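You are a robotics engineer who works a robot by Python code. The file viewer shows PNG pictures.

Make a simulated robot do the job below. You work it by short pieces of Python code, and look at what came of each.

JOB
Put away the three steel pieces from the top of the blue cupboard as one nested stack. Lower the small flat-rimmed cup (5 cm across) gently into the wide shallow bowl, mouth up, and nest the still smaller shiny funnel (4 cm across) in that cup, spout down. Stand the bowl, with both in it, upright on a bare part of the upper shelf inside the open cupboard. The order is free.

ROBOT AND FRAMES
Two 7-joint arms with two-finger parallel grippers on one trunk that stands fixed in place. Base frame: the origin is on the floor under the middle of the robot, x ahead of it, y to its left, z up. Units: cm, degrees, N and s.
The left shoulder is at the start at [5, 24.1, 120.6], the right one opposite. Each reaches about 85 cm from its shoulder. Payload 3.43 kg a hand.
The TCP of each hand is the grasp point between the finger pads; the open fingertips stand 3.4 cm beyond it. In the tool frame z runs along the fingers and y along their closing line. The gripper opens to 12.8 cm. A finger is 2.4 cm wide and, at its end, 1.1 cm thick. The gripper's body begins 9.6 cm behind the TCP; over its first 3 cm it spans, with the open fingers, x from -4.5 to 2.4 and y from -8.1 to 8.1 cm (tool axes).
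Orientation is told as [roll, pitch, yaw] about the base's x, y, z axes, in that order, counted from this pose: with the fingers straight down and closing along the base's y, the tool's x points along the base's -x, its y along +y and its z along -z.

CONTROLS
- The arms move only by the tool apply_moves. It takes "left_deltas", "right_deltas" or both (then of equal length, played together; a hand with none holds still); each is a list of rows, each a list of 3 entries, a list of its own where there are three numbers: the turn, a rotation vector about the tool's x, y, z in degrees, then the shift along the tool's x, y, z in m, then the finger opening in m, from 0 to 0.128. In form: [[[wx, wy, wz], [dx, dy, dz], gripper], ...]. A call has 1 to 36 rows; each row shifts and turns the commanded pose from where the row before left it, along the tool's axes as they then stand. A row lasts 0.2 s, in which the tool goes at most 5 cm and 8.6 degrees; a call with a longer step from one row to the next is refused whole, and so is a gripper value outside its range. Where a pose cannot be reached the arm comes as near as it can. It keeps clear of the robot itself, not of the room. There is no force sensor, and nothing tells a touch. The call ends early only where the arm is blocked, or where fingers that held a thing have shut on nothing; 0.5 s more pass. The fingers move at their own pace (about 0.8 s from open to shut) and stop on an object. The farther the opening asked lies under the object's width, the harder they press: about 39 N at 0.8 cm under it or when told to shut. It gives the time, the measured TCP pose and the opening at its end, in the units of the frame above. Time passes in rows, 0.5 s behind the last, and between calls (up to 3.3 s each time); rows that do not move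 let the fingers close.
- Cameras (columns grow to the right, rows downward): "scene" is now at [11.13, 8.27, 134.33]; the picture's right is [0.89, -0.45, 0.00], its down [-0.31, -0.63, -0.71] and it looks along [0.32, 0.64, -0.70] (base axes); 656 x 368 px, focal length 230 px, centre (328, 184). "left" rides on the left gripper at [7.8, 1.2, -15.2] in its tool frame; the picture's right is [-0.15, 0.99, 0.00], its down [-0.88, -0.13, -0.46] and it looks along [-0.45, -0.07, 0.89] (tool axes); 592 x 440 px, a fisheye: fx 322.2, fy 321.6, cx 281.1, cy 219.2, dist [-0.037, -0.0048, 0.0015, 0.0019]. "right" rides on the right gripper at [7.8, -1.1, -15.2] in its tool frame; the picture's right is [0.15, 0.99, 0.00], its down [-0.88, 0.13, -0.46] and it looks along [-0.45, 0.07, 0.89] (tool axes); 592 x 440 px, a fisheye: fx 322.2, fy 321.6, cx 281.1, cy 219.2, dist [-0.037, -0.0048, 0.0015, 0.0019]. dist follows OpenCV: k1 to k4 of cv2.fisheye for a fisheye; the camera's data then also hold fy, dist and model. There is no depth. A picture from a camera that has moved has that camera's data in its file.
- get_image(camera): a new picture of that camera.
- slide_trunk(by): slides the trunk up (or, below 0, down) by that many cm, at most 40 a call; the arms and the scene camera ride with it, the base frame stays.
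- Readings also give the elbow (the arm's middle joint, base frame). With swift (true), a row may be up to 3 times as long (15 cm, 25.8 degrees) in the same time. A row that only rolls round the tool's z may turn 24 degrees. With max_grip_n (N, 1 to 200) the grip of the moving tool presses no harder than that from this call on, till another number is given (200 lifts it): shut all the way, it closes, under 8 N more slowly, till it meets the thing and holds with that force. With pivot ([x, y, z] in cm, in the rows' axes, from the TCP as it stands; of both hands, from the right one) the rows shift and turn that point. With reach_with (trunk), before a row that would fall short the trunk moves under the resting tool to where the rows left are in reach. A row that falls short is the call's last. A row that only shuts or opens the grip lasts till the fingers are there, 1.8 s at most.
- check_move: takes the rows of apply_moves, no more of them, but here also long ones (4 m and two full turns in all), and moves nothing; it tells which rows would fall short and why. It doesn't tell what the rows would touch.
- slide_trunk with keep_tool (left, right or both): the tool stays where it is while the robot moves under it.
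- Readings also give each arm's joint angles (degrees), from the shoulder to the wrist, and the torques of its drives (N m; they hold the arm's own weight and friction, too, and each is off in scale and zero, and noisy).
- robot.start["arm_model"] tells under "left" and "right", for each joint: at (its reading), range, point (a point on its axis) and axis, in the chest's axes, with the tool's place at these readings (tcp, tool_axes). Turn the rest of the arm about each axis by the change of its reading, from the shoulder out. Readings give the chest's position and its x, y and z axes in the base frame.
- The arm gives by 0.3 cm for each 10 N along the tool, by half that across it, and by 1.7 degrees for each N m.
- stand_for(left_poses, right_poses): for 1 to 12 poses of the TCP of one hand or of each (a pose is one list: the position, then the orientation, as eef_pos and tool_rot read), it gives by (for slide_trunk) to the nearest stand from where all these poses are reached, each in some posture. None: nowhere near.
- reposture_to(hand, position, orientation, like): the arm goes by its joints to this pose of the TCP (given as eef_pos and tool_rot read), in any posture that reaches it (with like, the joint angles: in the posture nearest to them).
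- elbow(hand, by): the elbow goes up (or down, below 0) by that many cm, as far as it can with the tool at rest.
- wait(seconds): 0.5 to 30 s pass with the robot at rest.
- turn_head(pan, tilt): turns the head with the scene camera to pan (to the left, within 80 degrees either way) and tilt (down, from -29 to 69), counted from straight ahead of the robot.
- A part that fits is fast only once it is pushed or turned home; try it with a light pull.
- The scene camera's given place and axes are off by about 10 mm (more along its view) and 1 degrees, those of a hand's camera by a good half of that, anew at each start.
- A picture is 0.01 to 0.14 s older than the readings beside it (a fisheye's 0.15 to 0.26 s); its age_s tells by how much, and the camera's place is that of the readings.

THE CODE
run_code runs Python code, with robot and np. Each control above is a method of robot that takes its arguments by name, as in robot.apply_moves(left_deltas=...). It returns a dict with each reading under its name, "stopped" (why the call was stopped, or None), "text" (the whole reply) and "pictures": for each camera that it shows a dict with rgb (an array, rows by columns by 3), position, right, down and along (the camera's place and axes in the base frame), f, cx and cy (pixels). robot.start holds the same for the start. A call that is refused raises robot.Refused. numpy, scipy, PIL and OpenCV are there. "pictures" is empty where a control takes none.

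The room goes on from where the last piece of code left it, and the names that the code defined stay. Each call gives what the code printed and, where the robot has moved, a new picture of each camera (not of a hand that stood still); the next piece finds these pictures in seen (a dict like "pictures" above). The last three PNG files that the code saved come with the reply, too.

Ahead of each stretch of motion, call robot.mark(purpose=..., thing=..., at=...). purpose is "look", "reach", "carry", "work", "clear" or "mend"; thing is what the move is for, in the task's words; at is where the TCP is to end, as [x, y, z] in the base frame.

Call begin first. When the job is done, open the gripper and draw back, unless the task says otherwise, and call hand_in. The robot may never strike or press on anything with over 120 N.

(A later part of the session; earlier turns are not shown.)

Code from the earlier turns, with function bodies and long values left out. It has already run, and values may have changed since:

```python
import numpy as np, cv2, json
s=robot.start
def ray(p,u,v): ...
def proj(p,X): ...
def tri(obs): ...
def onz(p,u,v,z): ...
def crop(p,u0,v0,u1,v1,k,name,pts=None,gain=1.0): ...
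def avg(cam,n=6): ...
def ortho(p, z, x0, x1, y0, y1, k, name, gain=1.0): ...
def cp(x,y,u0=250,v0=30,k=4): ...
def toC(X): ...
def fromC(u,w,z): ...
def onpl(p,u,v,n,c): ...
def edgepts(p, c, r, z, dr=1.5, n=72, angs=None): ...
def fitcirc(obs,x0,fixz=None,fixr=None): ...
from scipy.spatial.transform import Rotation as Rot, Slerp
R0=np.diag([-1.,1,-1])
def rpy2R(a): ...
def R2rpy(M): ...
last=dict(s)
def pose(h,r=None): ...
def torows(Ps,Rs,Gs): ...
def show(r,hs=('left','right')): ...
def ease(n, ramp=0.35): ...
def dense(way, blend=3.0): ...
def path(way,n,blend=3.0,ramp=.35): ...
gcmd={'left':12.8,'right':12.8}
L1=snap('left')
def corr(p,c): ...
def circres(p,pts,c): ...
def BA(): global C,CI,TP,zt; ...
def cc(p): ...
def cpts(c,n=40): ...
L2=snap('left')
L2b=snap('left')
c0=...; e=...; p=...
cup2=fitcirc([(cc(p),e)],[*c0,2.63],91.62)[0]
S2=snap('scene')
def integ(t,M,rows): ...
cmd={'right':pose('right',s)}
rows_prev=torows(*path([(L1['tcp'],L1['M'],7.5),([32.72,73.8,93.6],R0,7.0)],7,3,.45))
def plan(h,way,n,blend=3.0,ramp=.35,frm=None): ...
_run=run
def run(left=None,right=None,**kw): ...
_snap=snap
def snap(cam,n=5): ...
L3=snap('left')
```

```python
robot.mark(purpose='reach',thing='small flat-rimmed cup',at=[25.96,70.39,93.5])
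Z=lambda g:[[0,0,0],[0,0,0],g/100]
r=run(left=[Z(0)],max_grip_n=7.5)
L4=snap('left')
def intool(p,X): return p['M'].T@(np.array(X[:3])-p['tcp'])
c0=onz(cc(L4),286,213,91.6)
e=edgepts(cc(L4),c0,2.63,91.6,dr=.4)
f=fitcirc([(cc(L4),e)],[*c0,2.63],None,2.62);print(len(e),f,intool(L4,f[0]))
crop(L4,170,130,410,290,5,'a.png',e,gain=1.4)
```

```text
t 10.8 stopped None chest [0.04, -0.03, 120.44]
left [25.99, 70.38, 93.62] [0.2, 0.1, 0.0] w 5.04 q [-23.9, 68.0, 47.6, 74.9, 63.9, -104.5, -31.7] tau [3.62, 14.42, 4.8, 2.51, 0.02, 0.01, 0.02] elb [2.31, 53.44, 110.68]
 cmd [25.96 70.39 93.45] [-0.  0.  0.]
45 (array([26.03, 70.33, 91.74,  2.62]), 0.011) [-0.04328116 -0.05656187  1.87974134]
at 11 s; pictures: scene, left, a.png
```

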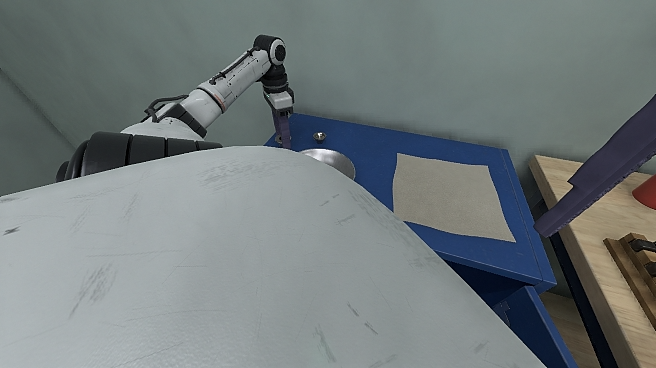

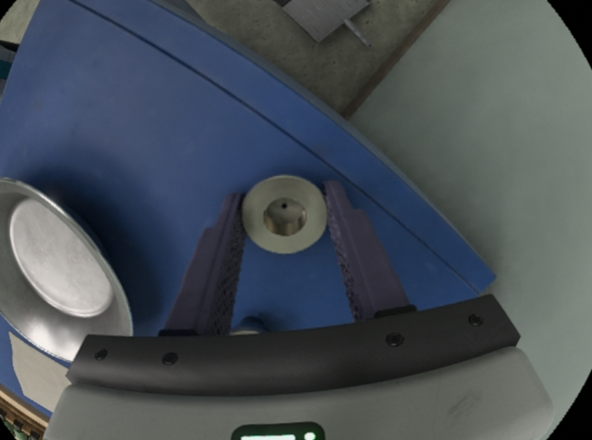

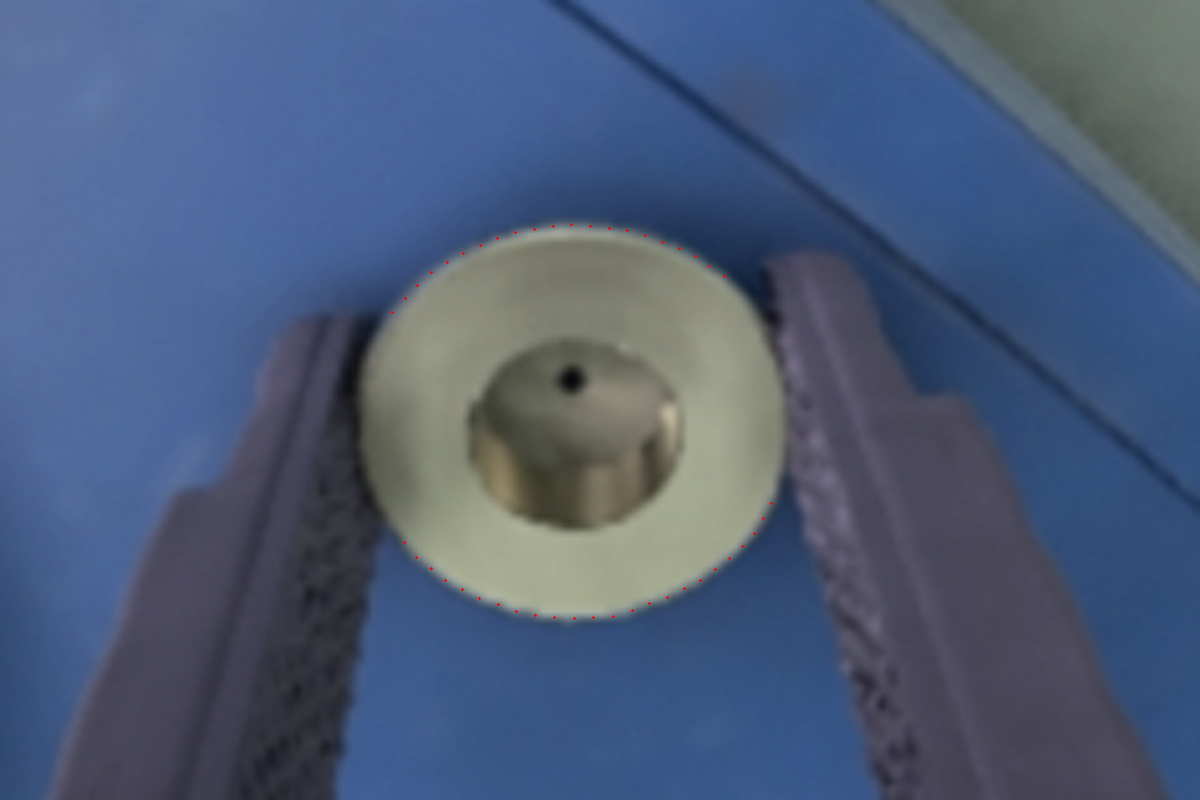

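```python
robot.mark(purpose='carry',thing='small flat-rimmed cup',at=[28.65,49.3,93.9])
rows=plan('left',[([26.0,70.2,101],R0,0),([28.65,49.3,101.5],R0,0),([28.65,49.3,96],R0,0)],19,blend=5,ramp=.35)
print(robot.check_move(left_deltas=rows)['text'])
r=run(left=rows)
L5=snap('left');R5=snap('right')
crop(L5,100,40,480,360,3,'a.png',proj(cc(L5),np.r_[cpts(CI['rim'],90),cpts(CI['floor'],90)]),gain=1.2)
crop(R5,480,110,592,240,8,'b.png',proj(cc(R5),np.r_[cpts(CI['rim'],90),cpts(CI['floor'],90),cpts(CI['fun'])]),gain=1.2)
```

```text
left max step 2.76 cm 0.0 deg
every row is in reach
t 14.8 stopped None chest [-0.03, 0.11, 120.66]
left [28.67, 49.47, 95.98] [0.1, -0.1, 0.0] w 5.04 q [-45.4, 70.4, 54.0, 118.7, 81.1, -102.3, 12.7] tau [3.69, 8.1, 5.76, 1.08, 0.0, 0.02, -0.03] elb [-0.43, 54.02, 113.49]
 cmd [28.65 49.3  96.  ] [-0.  0.  0.]
at 15 s; pictures: scene, left, a.png, b.png
```

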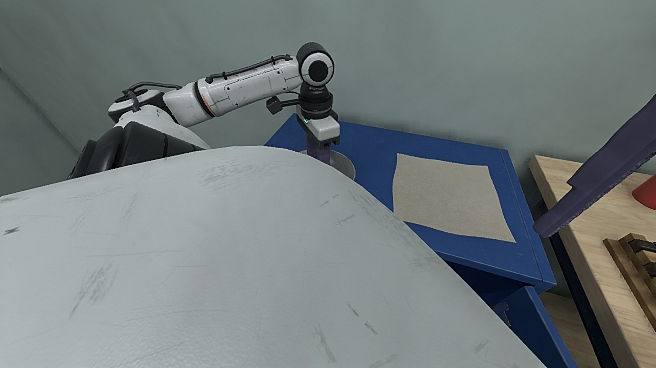

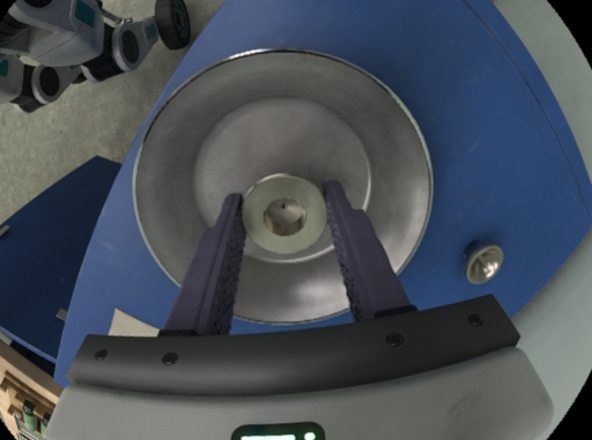

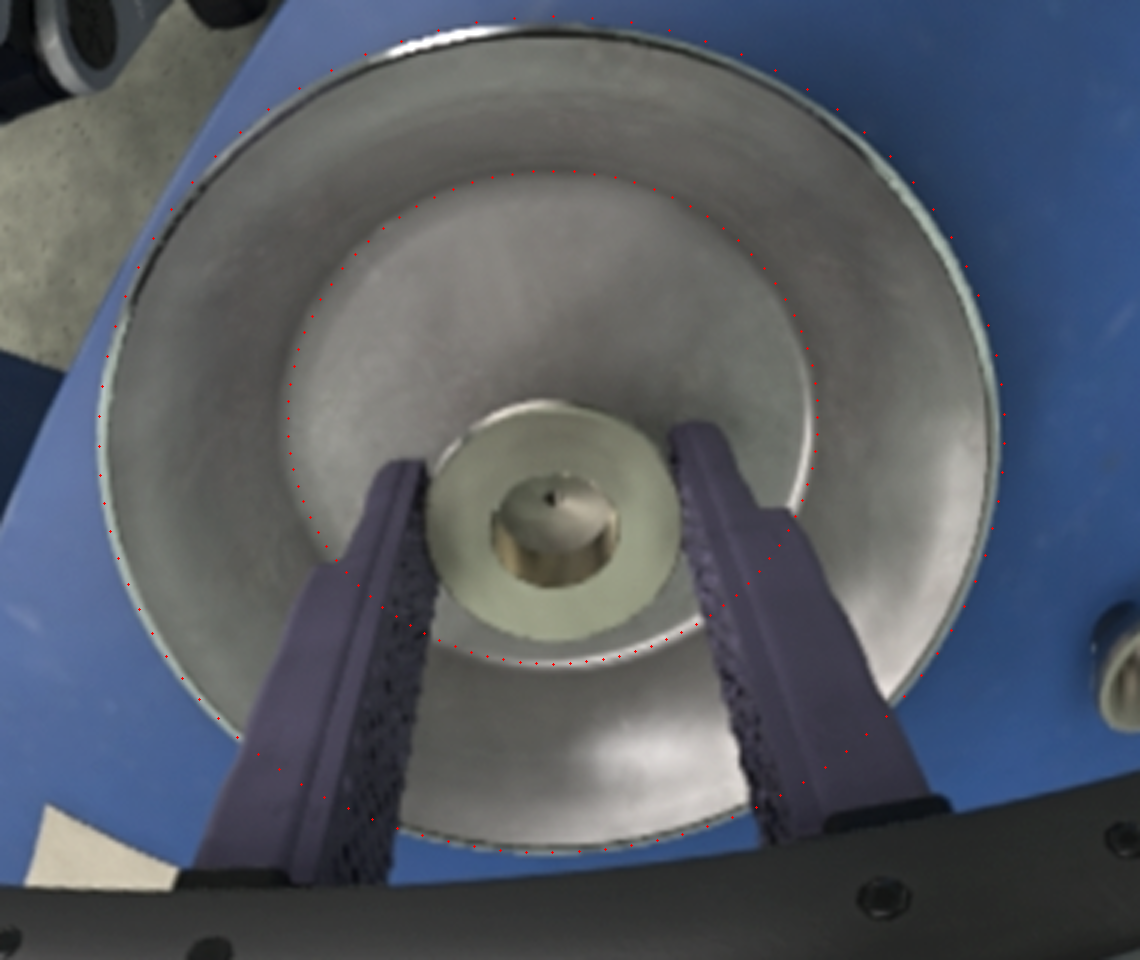

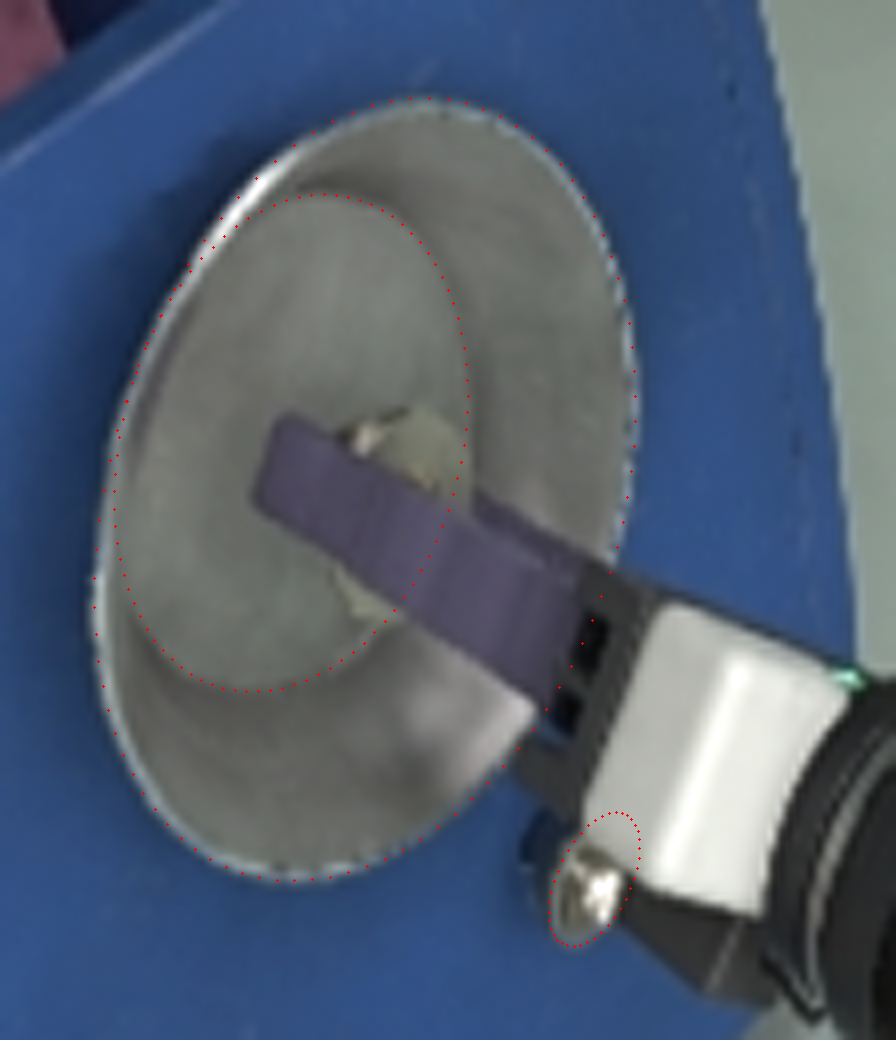

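```python
robot.mark(purpose='carry',thing='small flat-rimmed cup',at=[28.65,49.25,93.75])
r=run(left=plan('left',[([28.65,49.25,93.75],R0,0)],6,ramp=.5))
L6=snap('left')
crop(L6,170,130,410,290,5,'a.png',e,gain=1.4)
crop(L6,440,230,560,330,8,'b.png',proj(cc(L6),np.r_[cpts(CI['fun']),cpts([*CI['fun'][:2],zt,1.0],20)]),gain=1.6)
crop(L5,440,220,540,310,8,'c.png',proj(cc(L5),np.r_[cpts(CI['fun']),cpts([*CI['fun'][:2],zt,1.0],20)]),gain=1.6)
```

```text
left max step 0.69 cm 0.0 deg
t 16.2 stopped None chest [-0.05, 0.09, 120.67]
left [28.62, 49.24, 94.01] [0.0, -0.2, -0.1] w 5.04 q [-46.1, 69.8, 50.8, 118.5, 79.0, -98.9, 12.4] tau [2.82, 7.35, 4.9, 1.2, -0.05, -0.03, 0.0] elb [-0.74, 53.96, 113.37]
 cmd [28.65 49.25 93.75] [-0.  0.  0.]
at 16 s; pictures: scene, left, a.png, b.png, c.png
```

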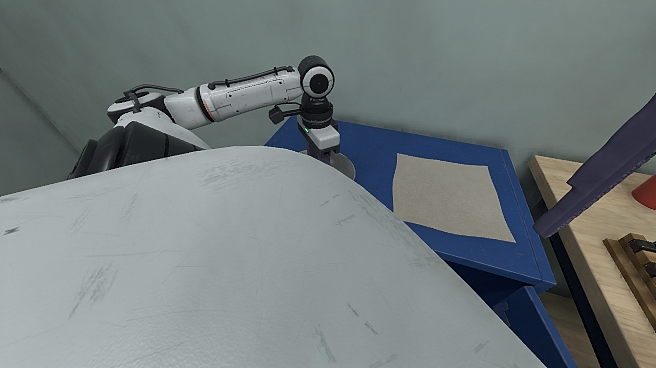

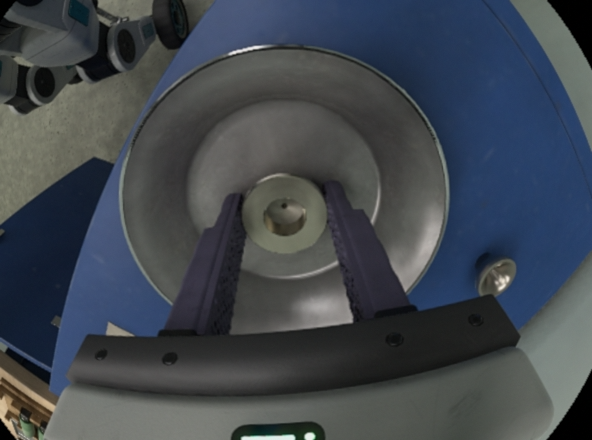

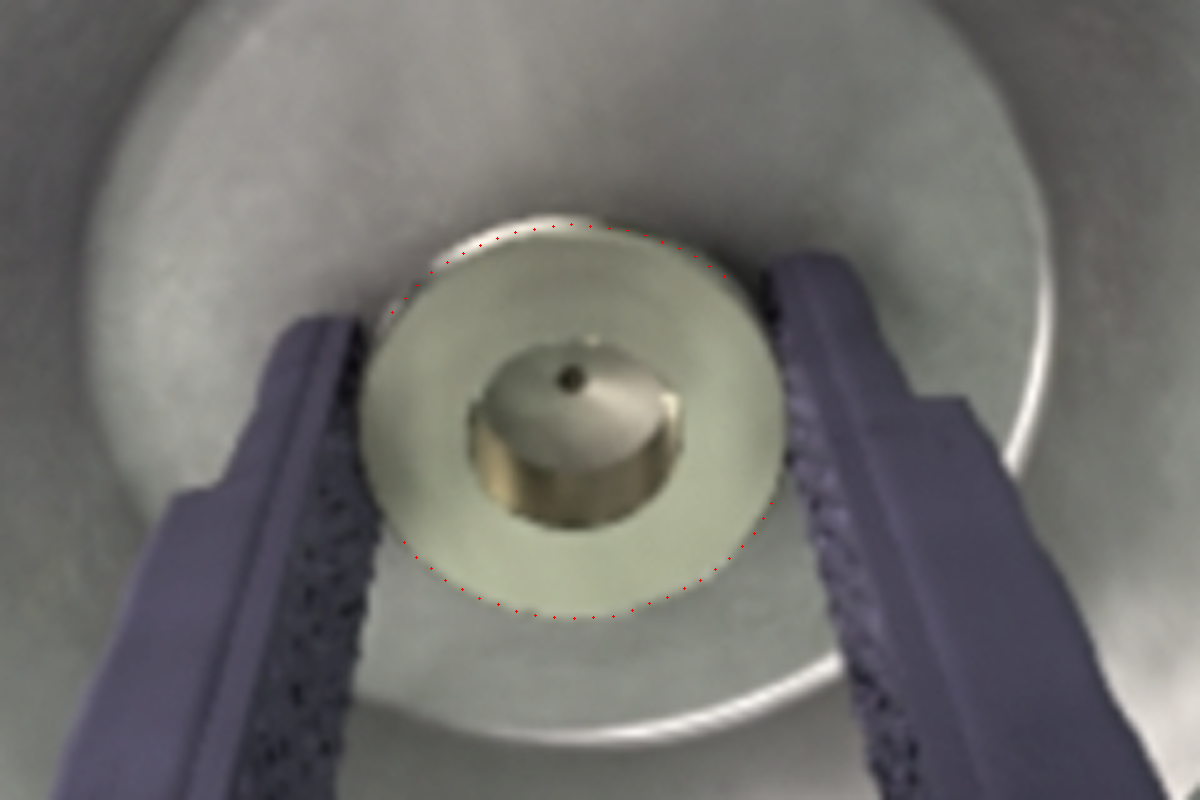

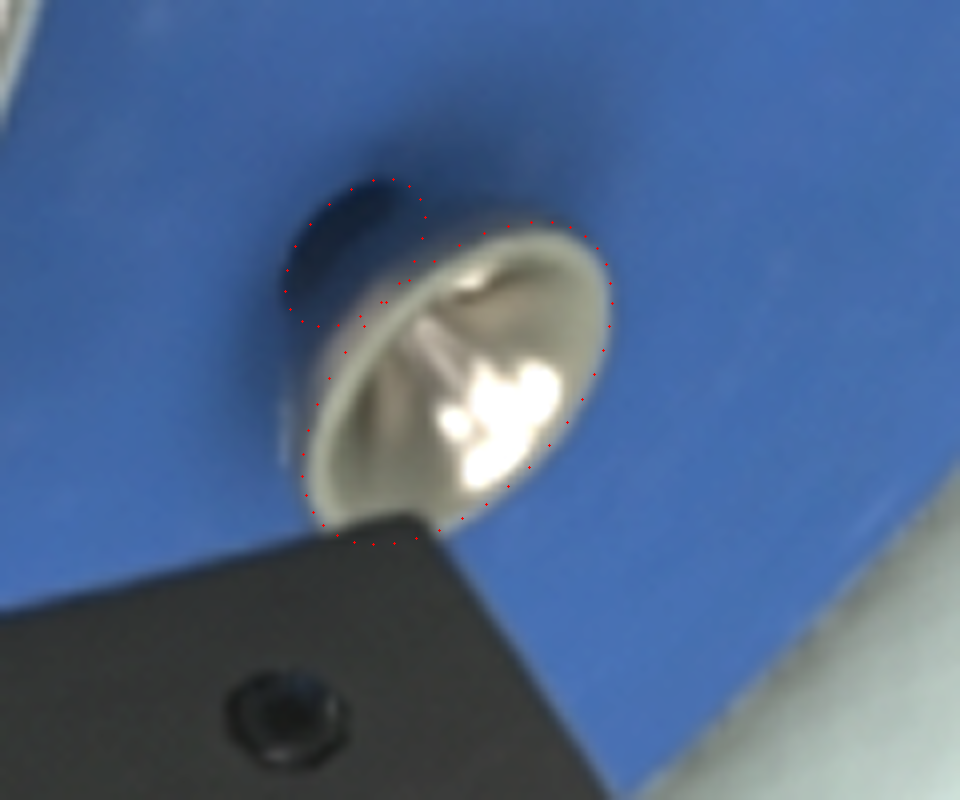

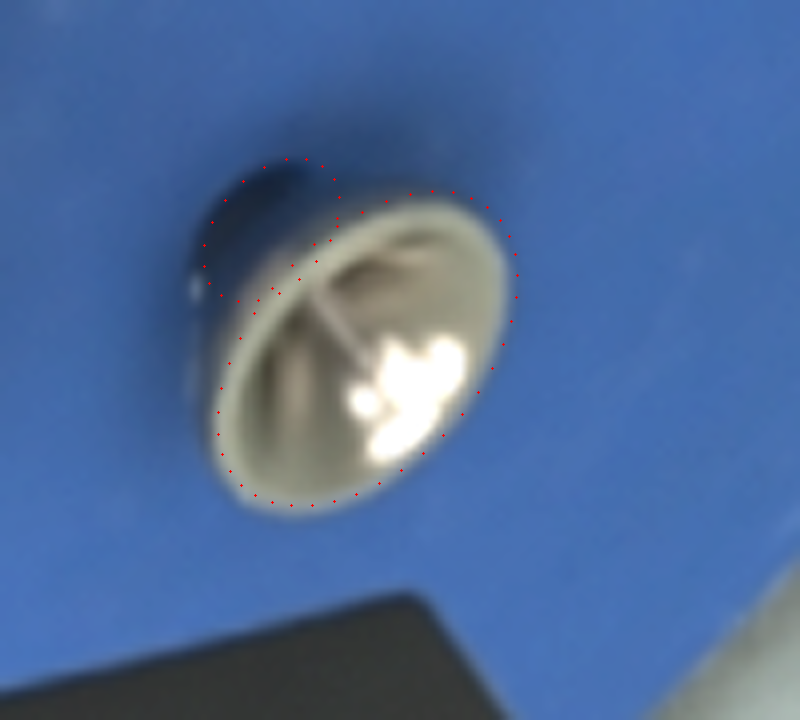

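```python
robot.mark(purpose='carry',thing='small flat-rimmed cup',at=[28.65,49.25,93.6])
r=run(left=[[[0,0,0],[0,0,0.001],0],[[0,0,0],[0,0,0.0008],0]])
L7=snap('left')
robot.mark(purpose='clear',thing='small flat-rimmed cup',at=[28.65,49.25,93.6])
r=run(left=[Z(7.2)])
L8=snap('left')
crop(L7,170,130,410,290,5,'a.png',e,gain=1.4)
crop(L8,170,130,410,290,5,'b.png',e,gain=1.4)
```

```text
t 16.9 stopped None chest [-0.06, 0.07, 120.66]
left [28.59, 49.27, 93.9] [0.0, -0.1, -0.2] w 5.01 q [-46.1, 69.8, 50.6, 118.4, 79.0, -98.7, 12.3] tau [3.51, 8.14, 4.68, 0.54, -0.26, 0.13, -0.02] elb [-0.74, 53.96, 113.37]
 cmd [28.65 49.25 93.57] [-0.  0.  0.]
t 17.7 stopped None chest [-0.03, 0.08, 120.66]
left [28.76, 49.4, 93.79] [0.0, -0.2, -0.2] w 7.21 q [-46.1, 69.8, 50.5, 118.3, 78.9, -98.5, 12.2] tau [2.52, 6.99, 4.64, 1.03, -0.1, -0.38, 0.01] elb [-0.74, 53.96, 113.37]
 cmd [28.65 49.25 93.57] [-0.  0.  0.]
at 18 s; pictures: scene, left, a.png, b.png
```

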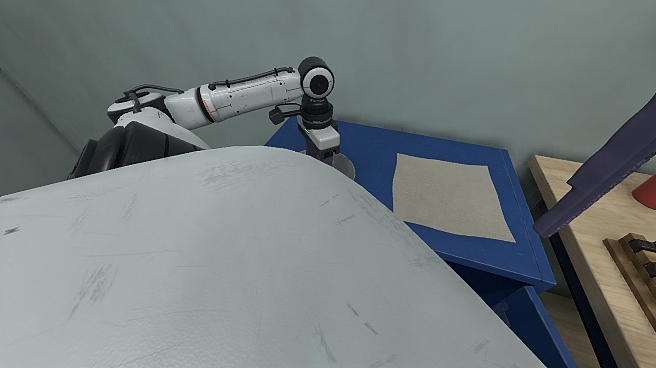

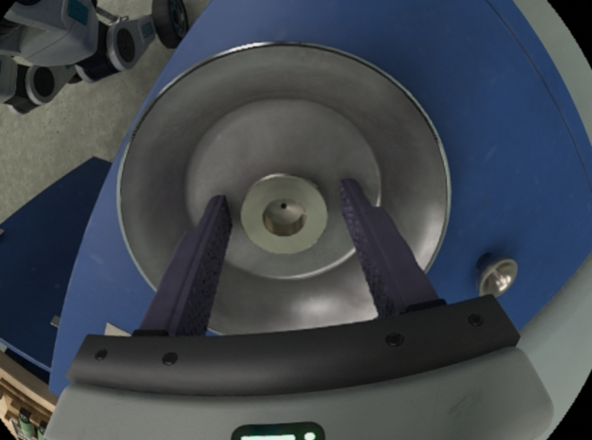

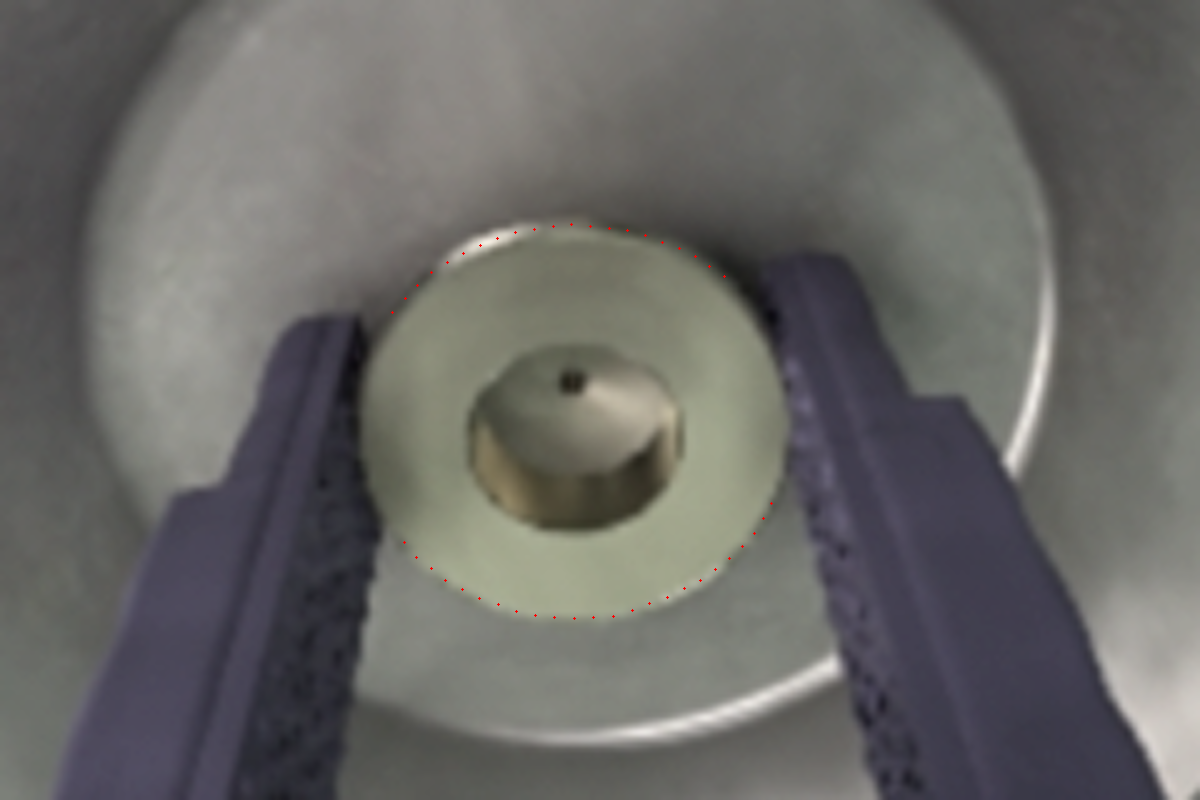

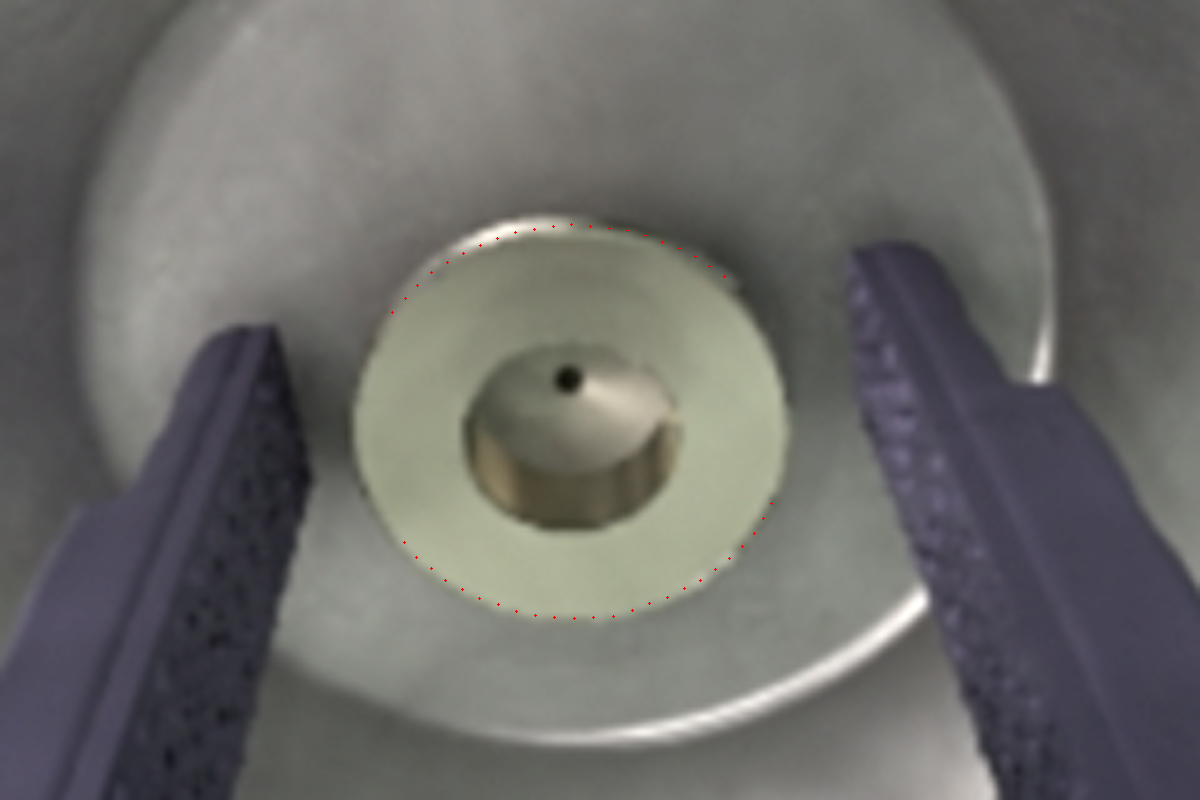

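```python
robot.mark(purpose='reach',thing='shiny funnel',at=[37.1,66.1,94.6])
rows=plan('left',[([28.7,49.3,101.5],R0,7.2),([37.1,66.1,101.5],R0,7.2),([37.1,66.1,94.55],R0,7.2)],18,blend=5,ramp=.38)
print(robot.check_move(left_deltas=rows)['text'])
r=run(left=rows)
L9=snap('left')
crop(L9,170,130,410,290,5,'a.png',proj(cc(L9),cpts(CI['fun'])),gain=1.4)
```

```text
left max step 3.02 cm 0.0 deg
every row is in reach
t 21.6 stopped None chest [-0.04, 0.1, 120.66]
left [37.34, 66.06, 94.62] [-0.1, -0.1, -0.2] w 7.24 q [-51.1, 96.5, 40.5, 67.3, 98.1, -81.5, -18.7] tau [7.52, 9.27, 5.21, -0.61, -0.06, 0.13, 0.06] elb [9.71, 55.01, 122.45]
 cmd [37.1  66.1  94.55] [-0.  0.  0.]
at 22 s; pictures: scene, left, a.png
```

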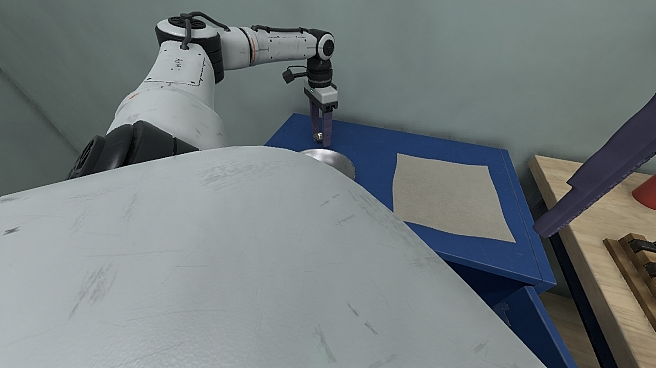

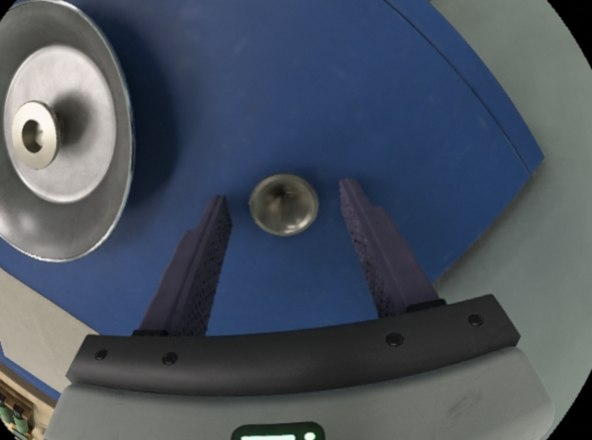

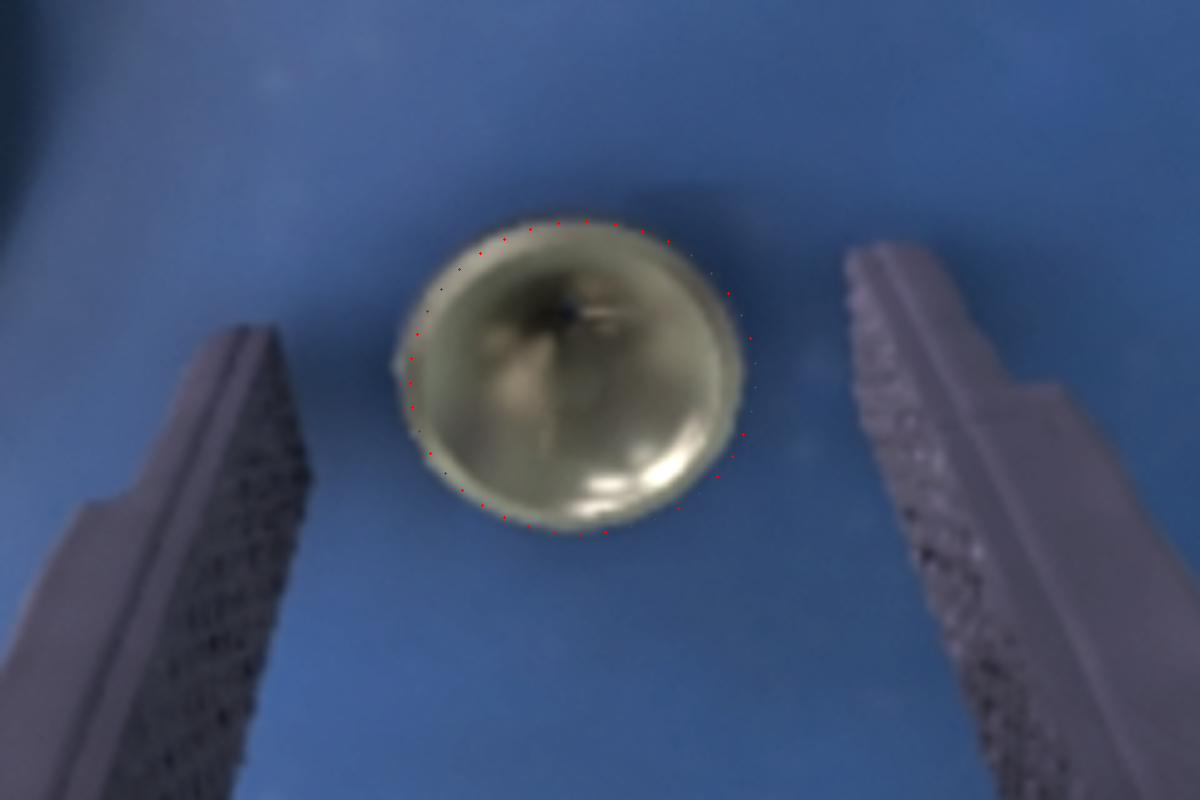

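```python
r=run(left=[Z(0)],max_grip_n=7.5)
L10=snap('left')
c0=onz(cc(L10),285,204.5,92.08)
ef=edgepts(cc(L10),c0,2.12,92.08,dr=.35)
f=fitcirc([(cc(L10),ef)],[*c0,2.12],None,2.12);print(len(ef),f,intool(L10,f[0]))
crop(L10,210,150,360,260,8,'a.png',ef,gain=1.5)
crop(L10,0,80,100,190,8,'b.png',proj(cc(L10),np.r_[cpts([28.72,49.28,91.95,2.62]),cpts([28.72,49.28,91.95,1.28],20)]),gain=1.0)
```

```text
t 24.0 stopped None chest [-0.04, 0.1, 120.66]
left [37.33, 66.06, 94.61] [-0.1, -0.1, -0.2] w 4.23 q [-51.1, 96.4, 40.5, 67.4, 98.1, -81.5, -18.7] tau [7.12, 9.89, 5.16, -0.82, 0.02, 0.03, 0.03] elb [9.71, 55.01, 122.45]
 cmd [37.1  66.1  94.55] [-0.  0.  0.]
48 (array([37.11, 66.  , 91.84,  2.12]), 0.016) [ 0.22462345 -0.0559336   2.76971402]
at 24 s; pictures: scene, left, a.png, b.png
```

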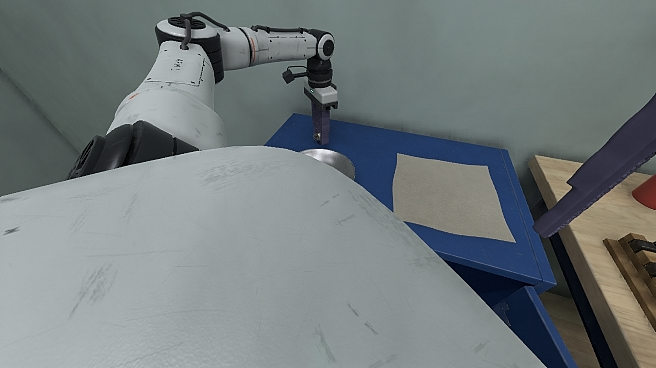

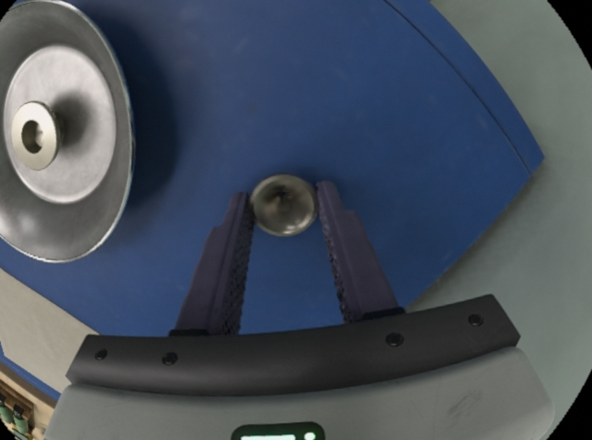

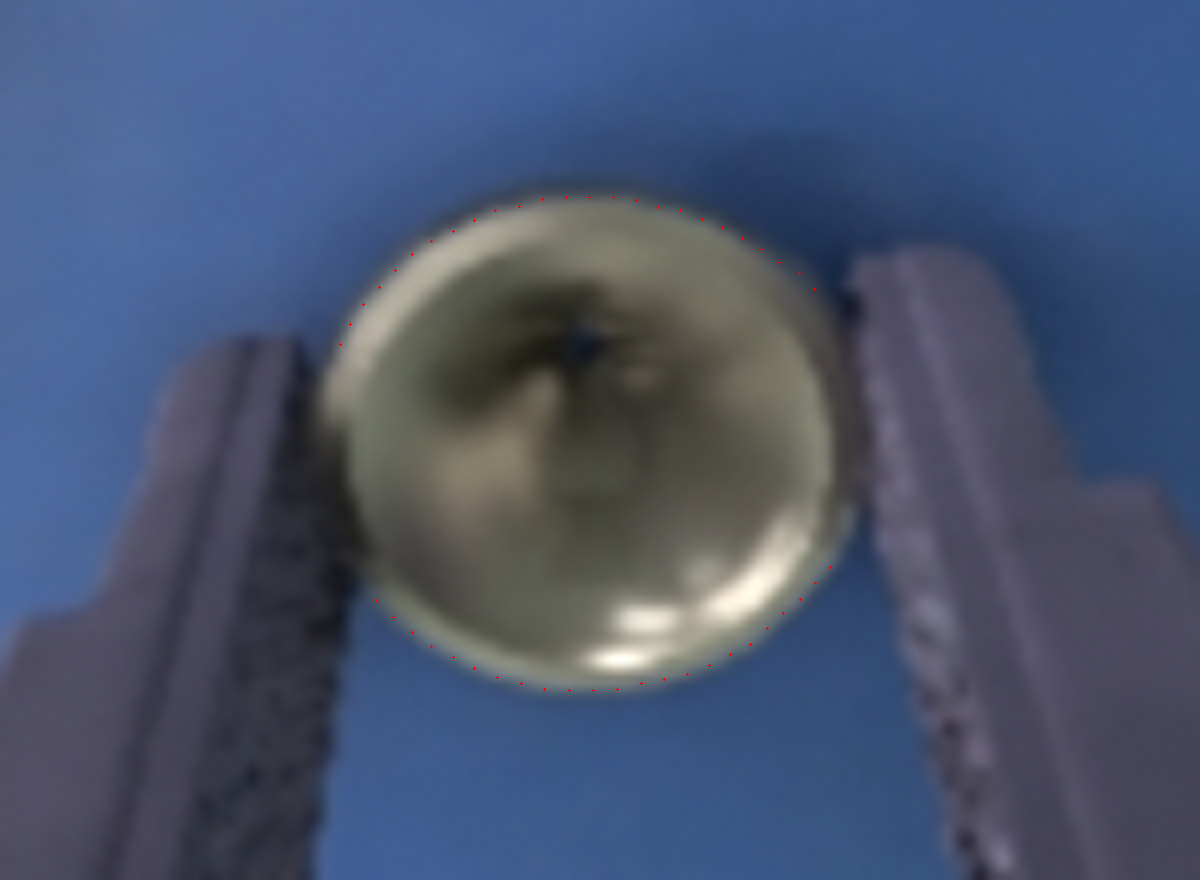

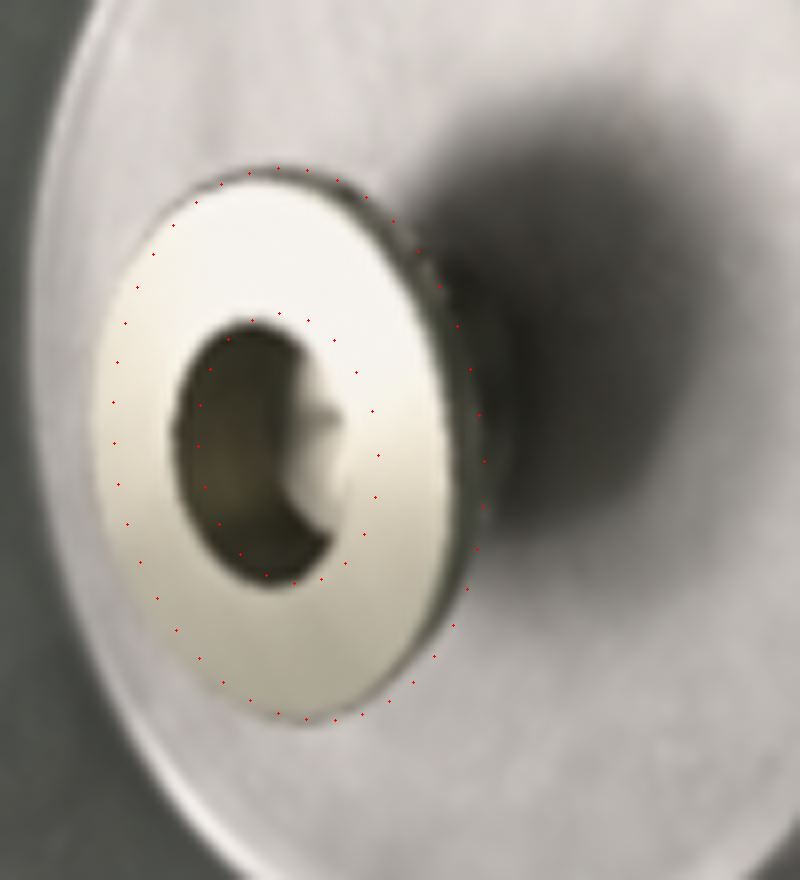

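```python
robot.mark(purpose='carry',thing='shiny funnel',at=[28.95,49.25,96.1])
rows=plan('left',[([37.1,66.1,102.5],R0,0),([28.95,49.25,103],R0,0),([28.95,49.25,98.2],R0,0)],18,blend=5,ramp=.38)
r=run(left=rows)
L11=snap('left');R11=snap('right',10)
crop(L11,210,120,360,260,7,'a.png',np.r_[ef,proj(cc(L11),np.r_[cpts([28.72,49.28,92.1,2.62]),cpts([28.72,49.28,92.1,1.28],20)])],gain=1.5)
crop(R11,495,135,565,195,14,'b.png',gain=1.5)
```

```text
left max step 2.82 cm 0.0 deg
t 28.0 stopped None chest [-0.03, 0.11, 120.66]
left [29.08, 49.24, 98.23] [-0.1, -0.1, -0.2] w 4.23 q [-41.1, 71.7, 54.3, 118.2, 83.1, -106.5, 13.4] tau [4.23, 9.57, 5.34, 0.63, 0.09, 0.06, 0.06] elb [0.32, 54.06, 113.71]
 cmd [28.95 49.25 98.2 ] [-0.  0.  0.]
at 28 s; pictures: scene, left, a.png, b.png
```

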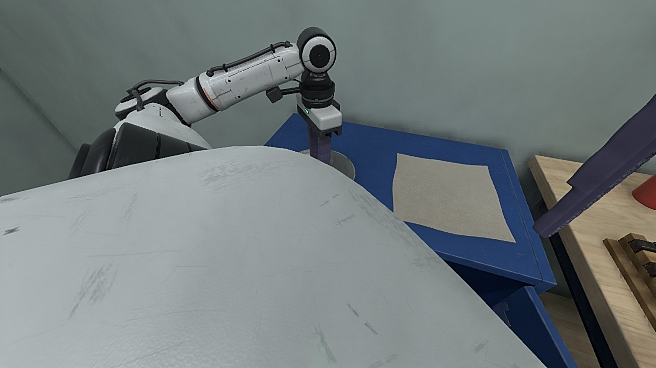

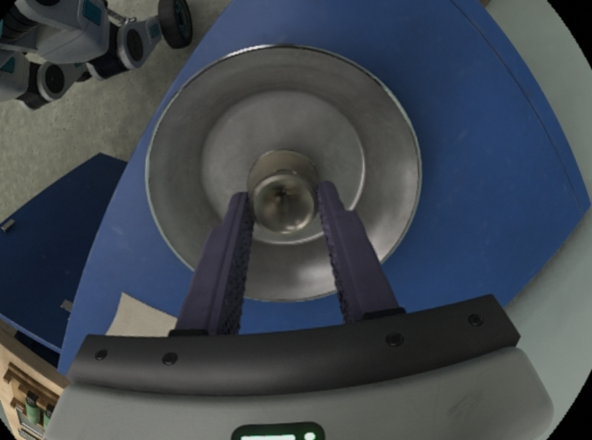

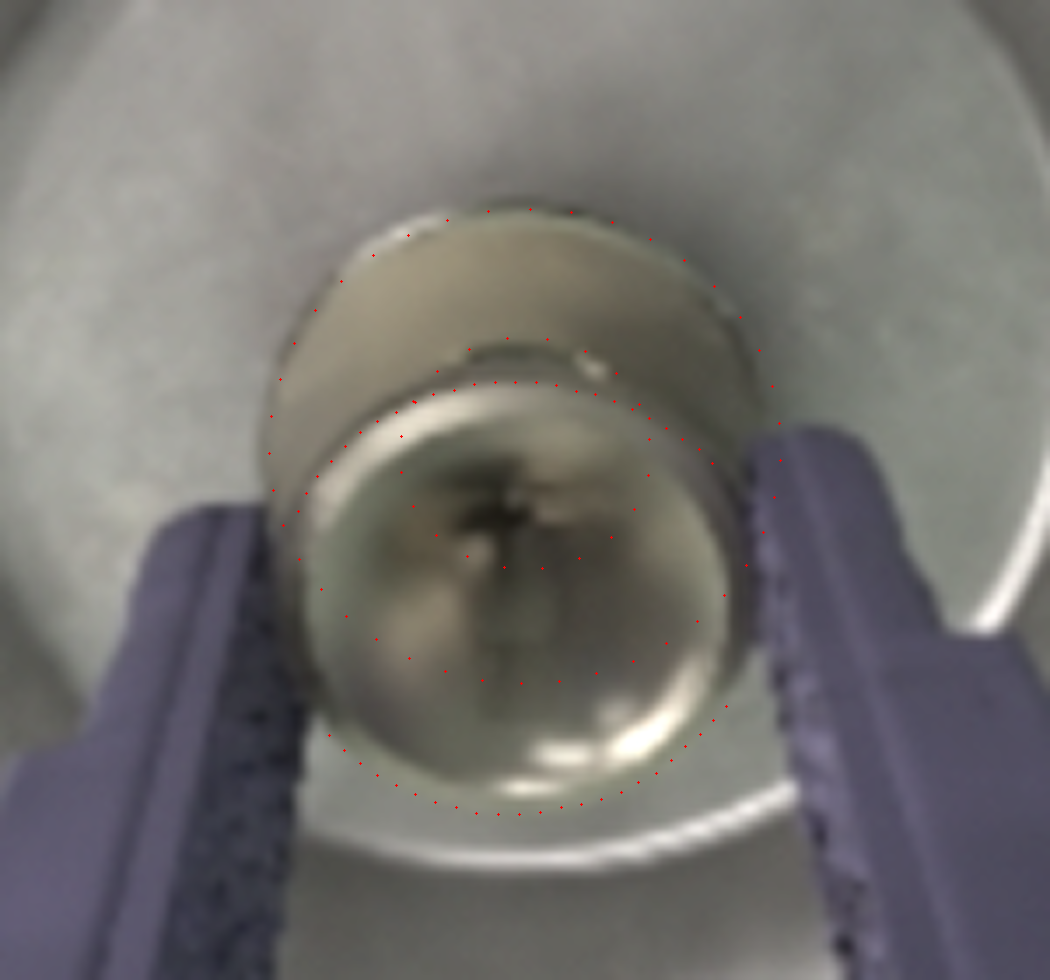

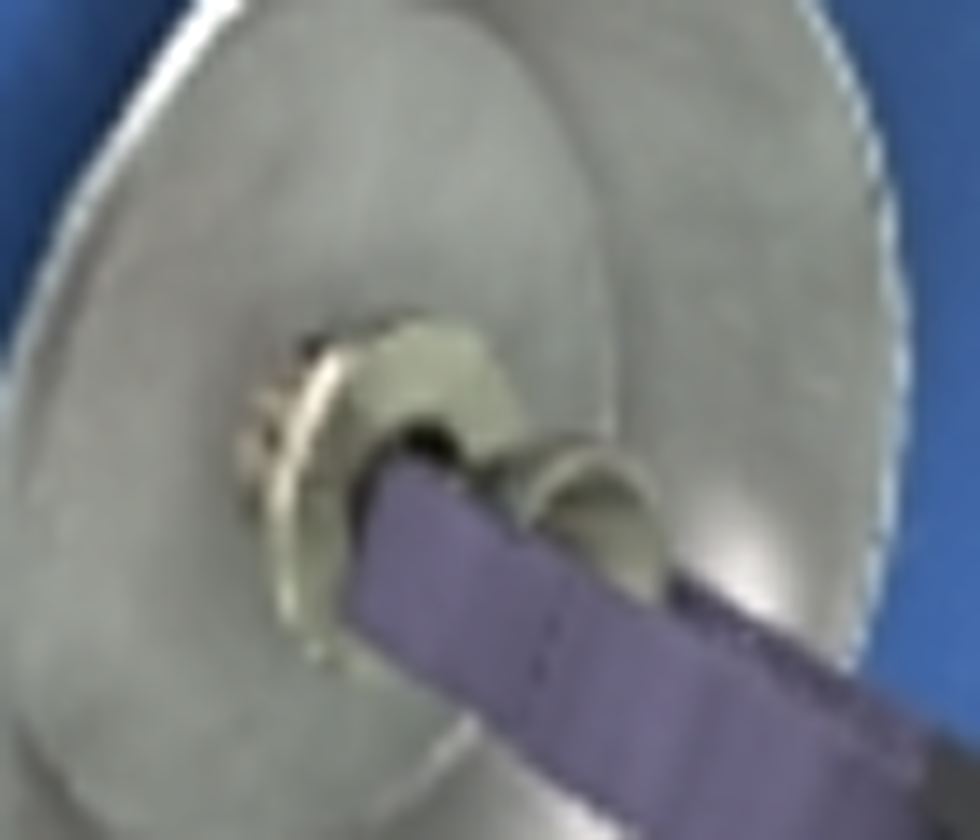

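```python
r=run(left=plan('left',[([28.95,49.25,96.05],R0,0)],7,ramp=.5))
L12=snap('left');R12=snap('right',10)
crop(L12,210,120,360,260,7,'a.png',np.r_[ef,proj(cc(L12),np.r_[cpts([28.79,49.2,92.1,2.62])])],gain=1.5)
crop(R12,495,135,565,195,14,'b.png',gain=1.5)
```

```text
left max step 0.6 cm 0.0 deg
t 29.9 stopped None chest [-0.04, 0.11, 120.66]
left [29.07, 49.42, 96.31] [-0.1, -0.1, -0.2] w 4.23 q [-42.0, 70.6, 51.5, 118.1, 80.9, -103.4, 12.7] tau [3.89, 9.53, 5.18, 0.81, 0.01, 0.1, 0.06] elb [-0.41, 54.04, 113.21]
 cmd [28.95 49.25 96.05] [-0.  0.  0.]
at 30 s; pictures: scene, left, a.png, b.png
```

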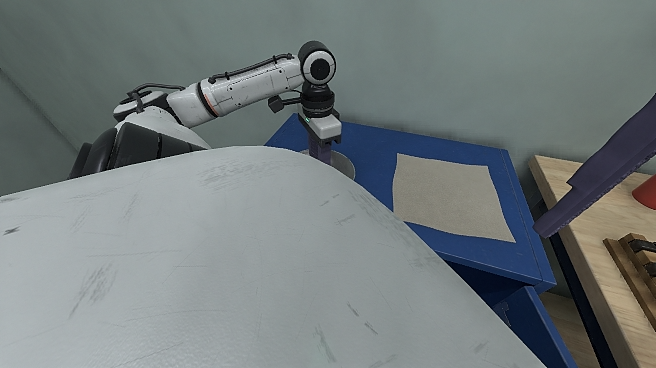

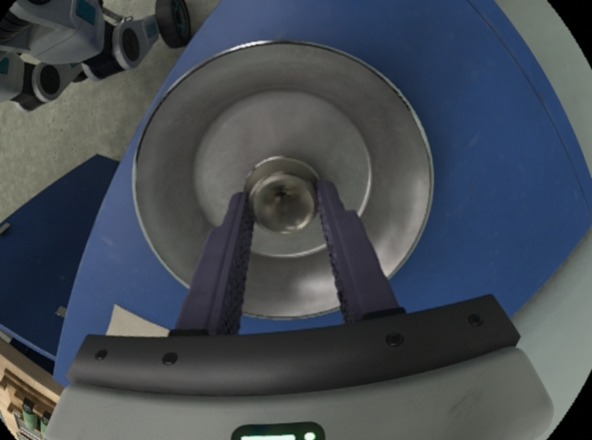

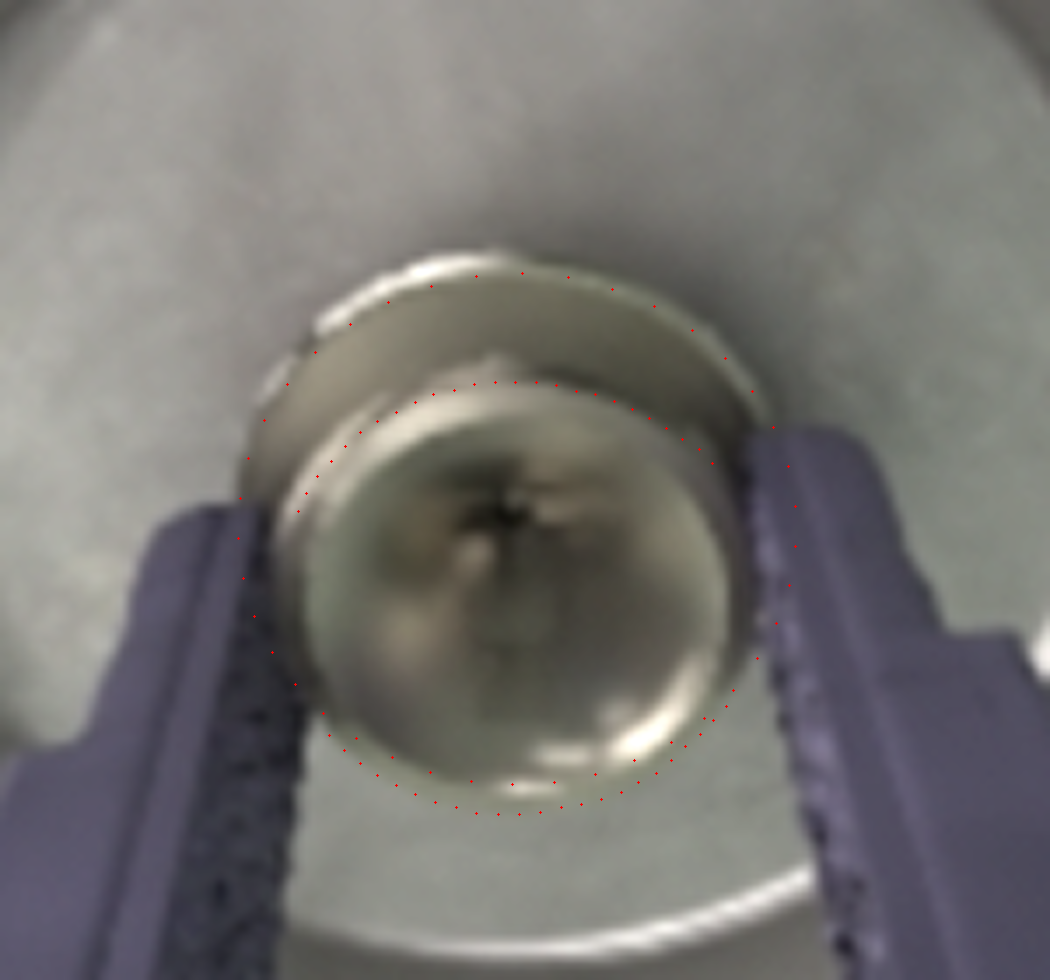

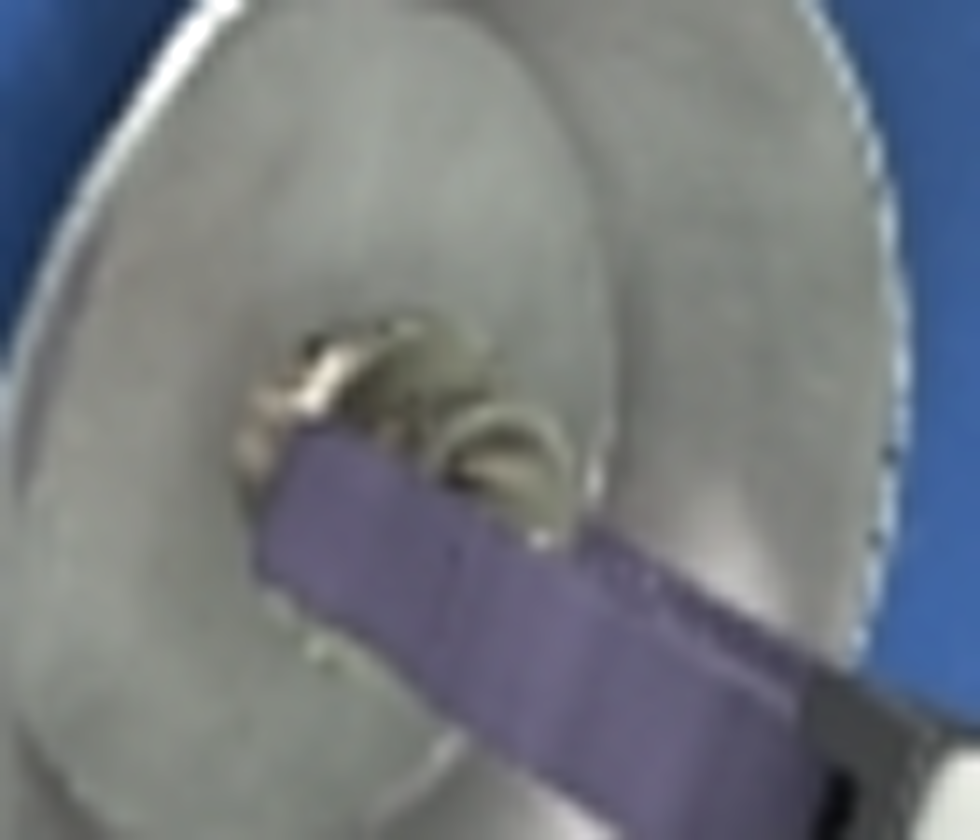

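```python
r=run(left=plan('left',[([28.95,49.2,95.65],R0,0)],3,ramp=.5))
L13=snap('left');R13=snap('right',10)
crop(L13,210,120,360,260,7,'a.png',np.r_[ef,proj(cc(L13),np.r_[cpts([28.79,49.2,92.1,2.62])])],gain=1.5)
crop(R13,495,135,565,195,14,'b.png',gain=1.5)
```

```text
left max step 0.25 cm 0.0 deg
t 30.5 stopped None chest [-0.06, 0.08, 120.67]
left [28.92, 49.35, 96.07] [0.0, -0.2, -0.2] w 4.23 q [-42.1, 70.3, 51.4, 118.3, 80.5, -103.1, 12.6] tau [3.03, 8.4, 3.46, 0.99, 0.56, 0.17, 0.07] elb [-0.12, 53.73, 113.44]
 cmd [28.95 49.2  95.65] [-0.  0.  0.]
at 31 s; pictures: scene, a.png, b.png
```

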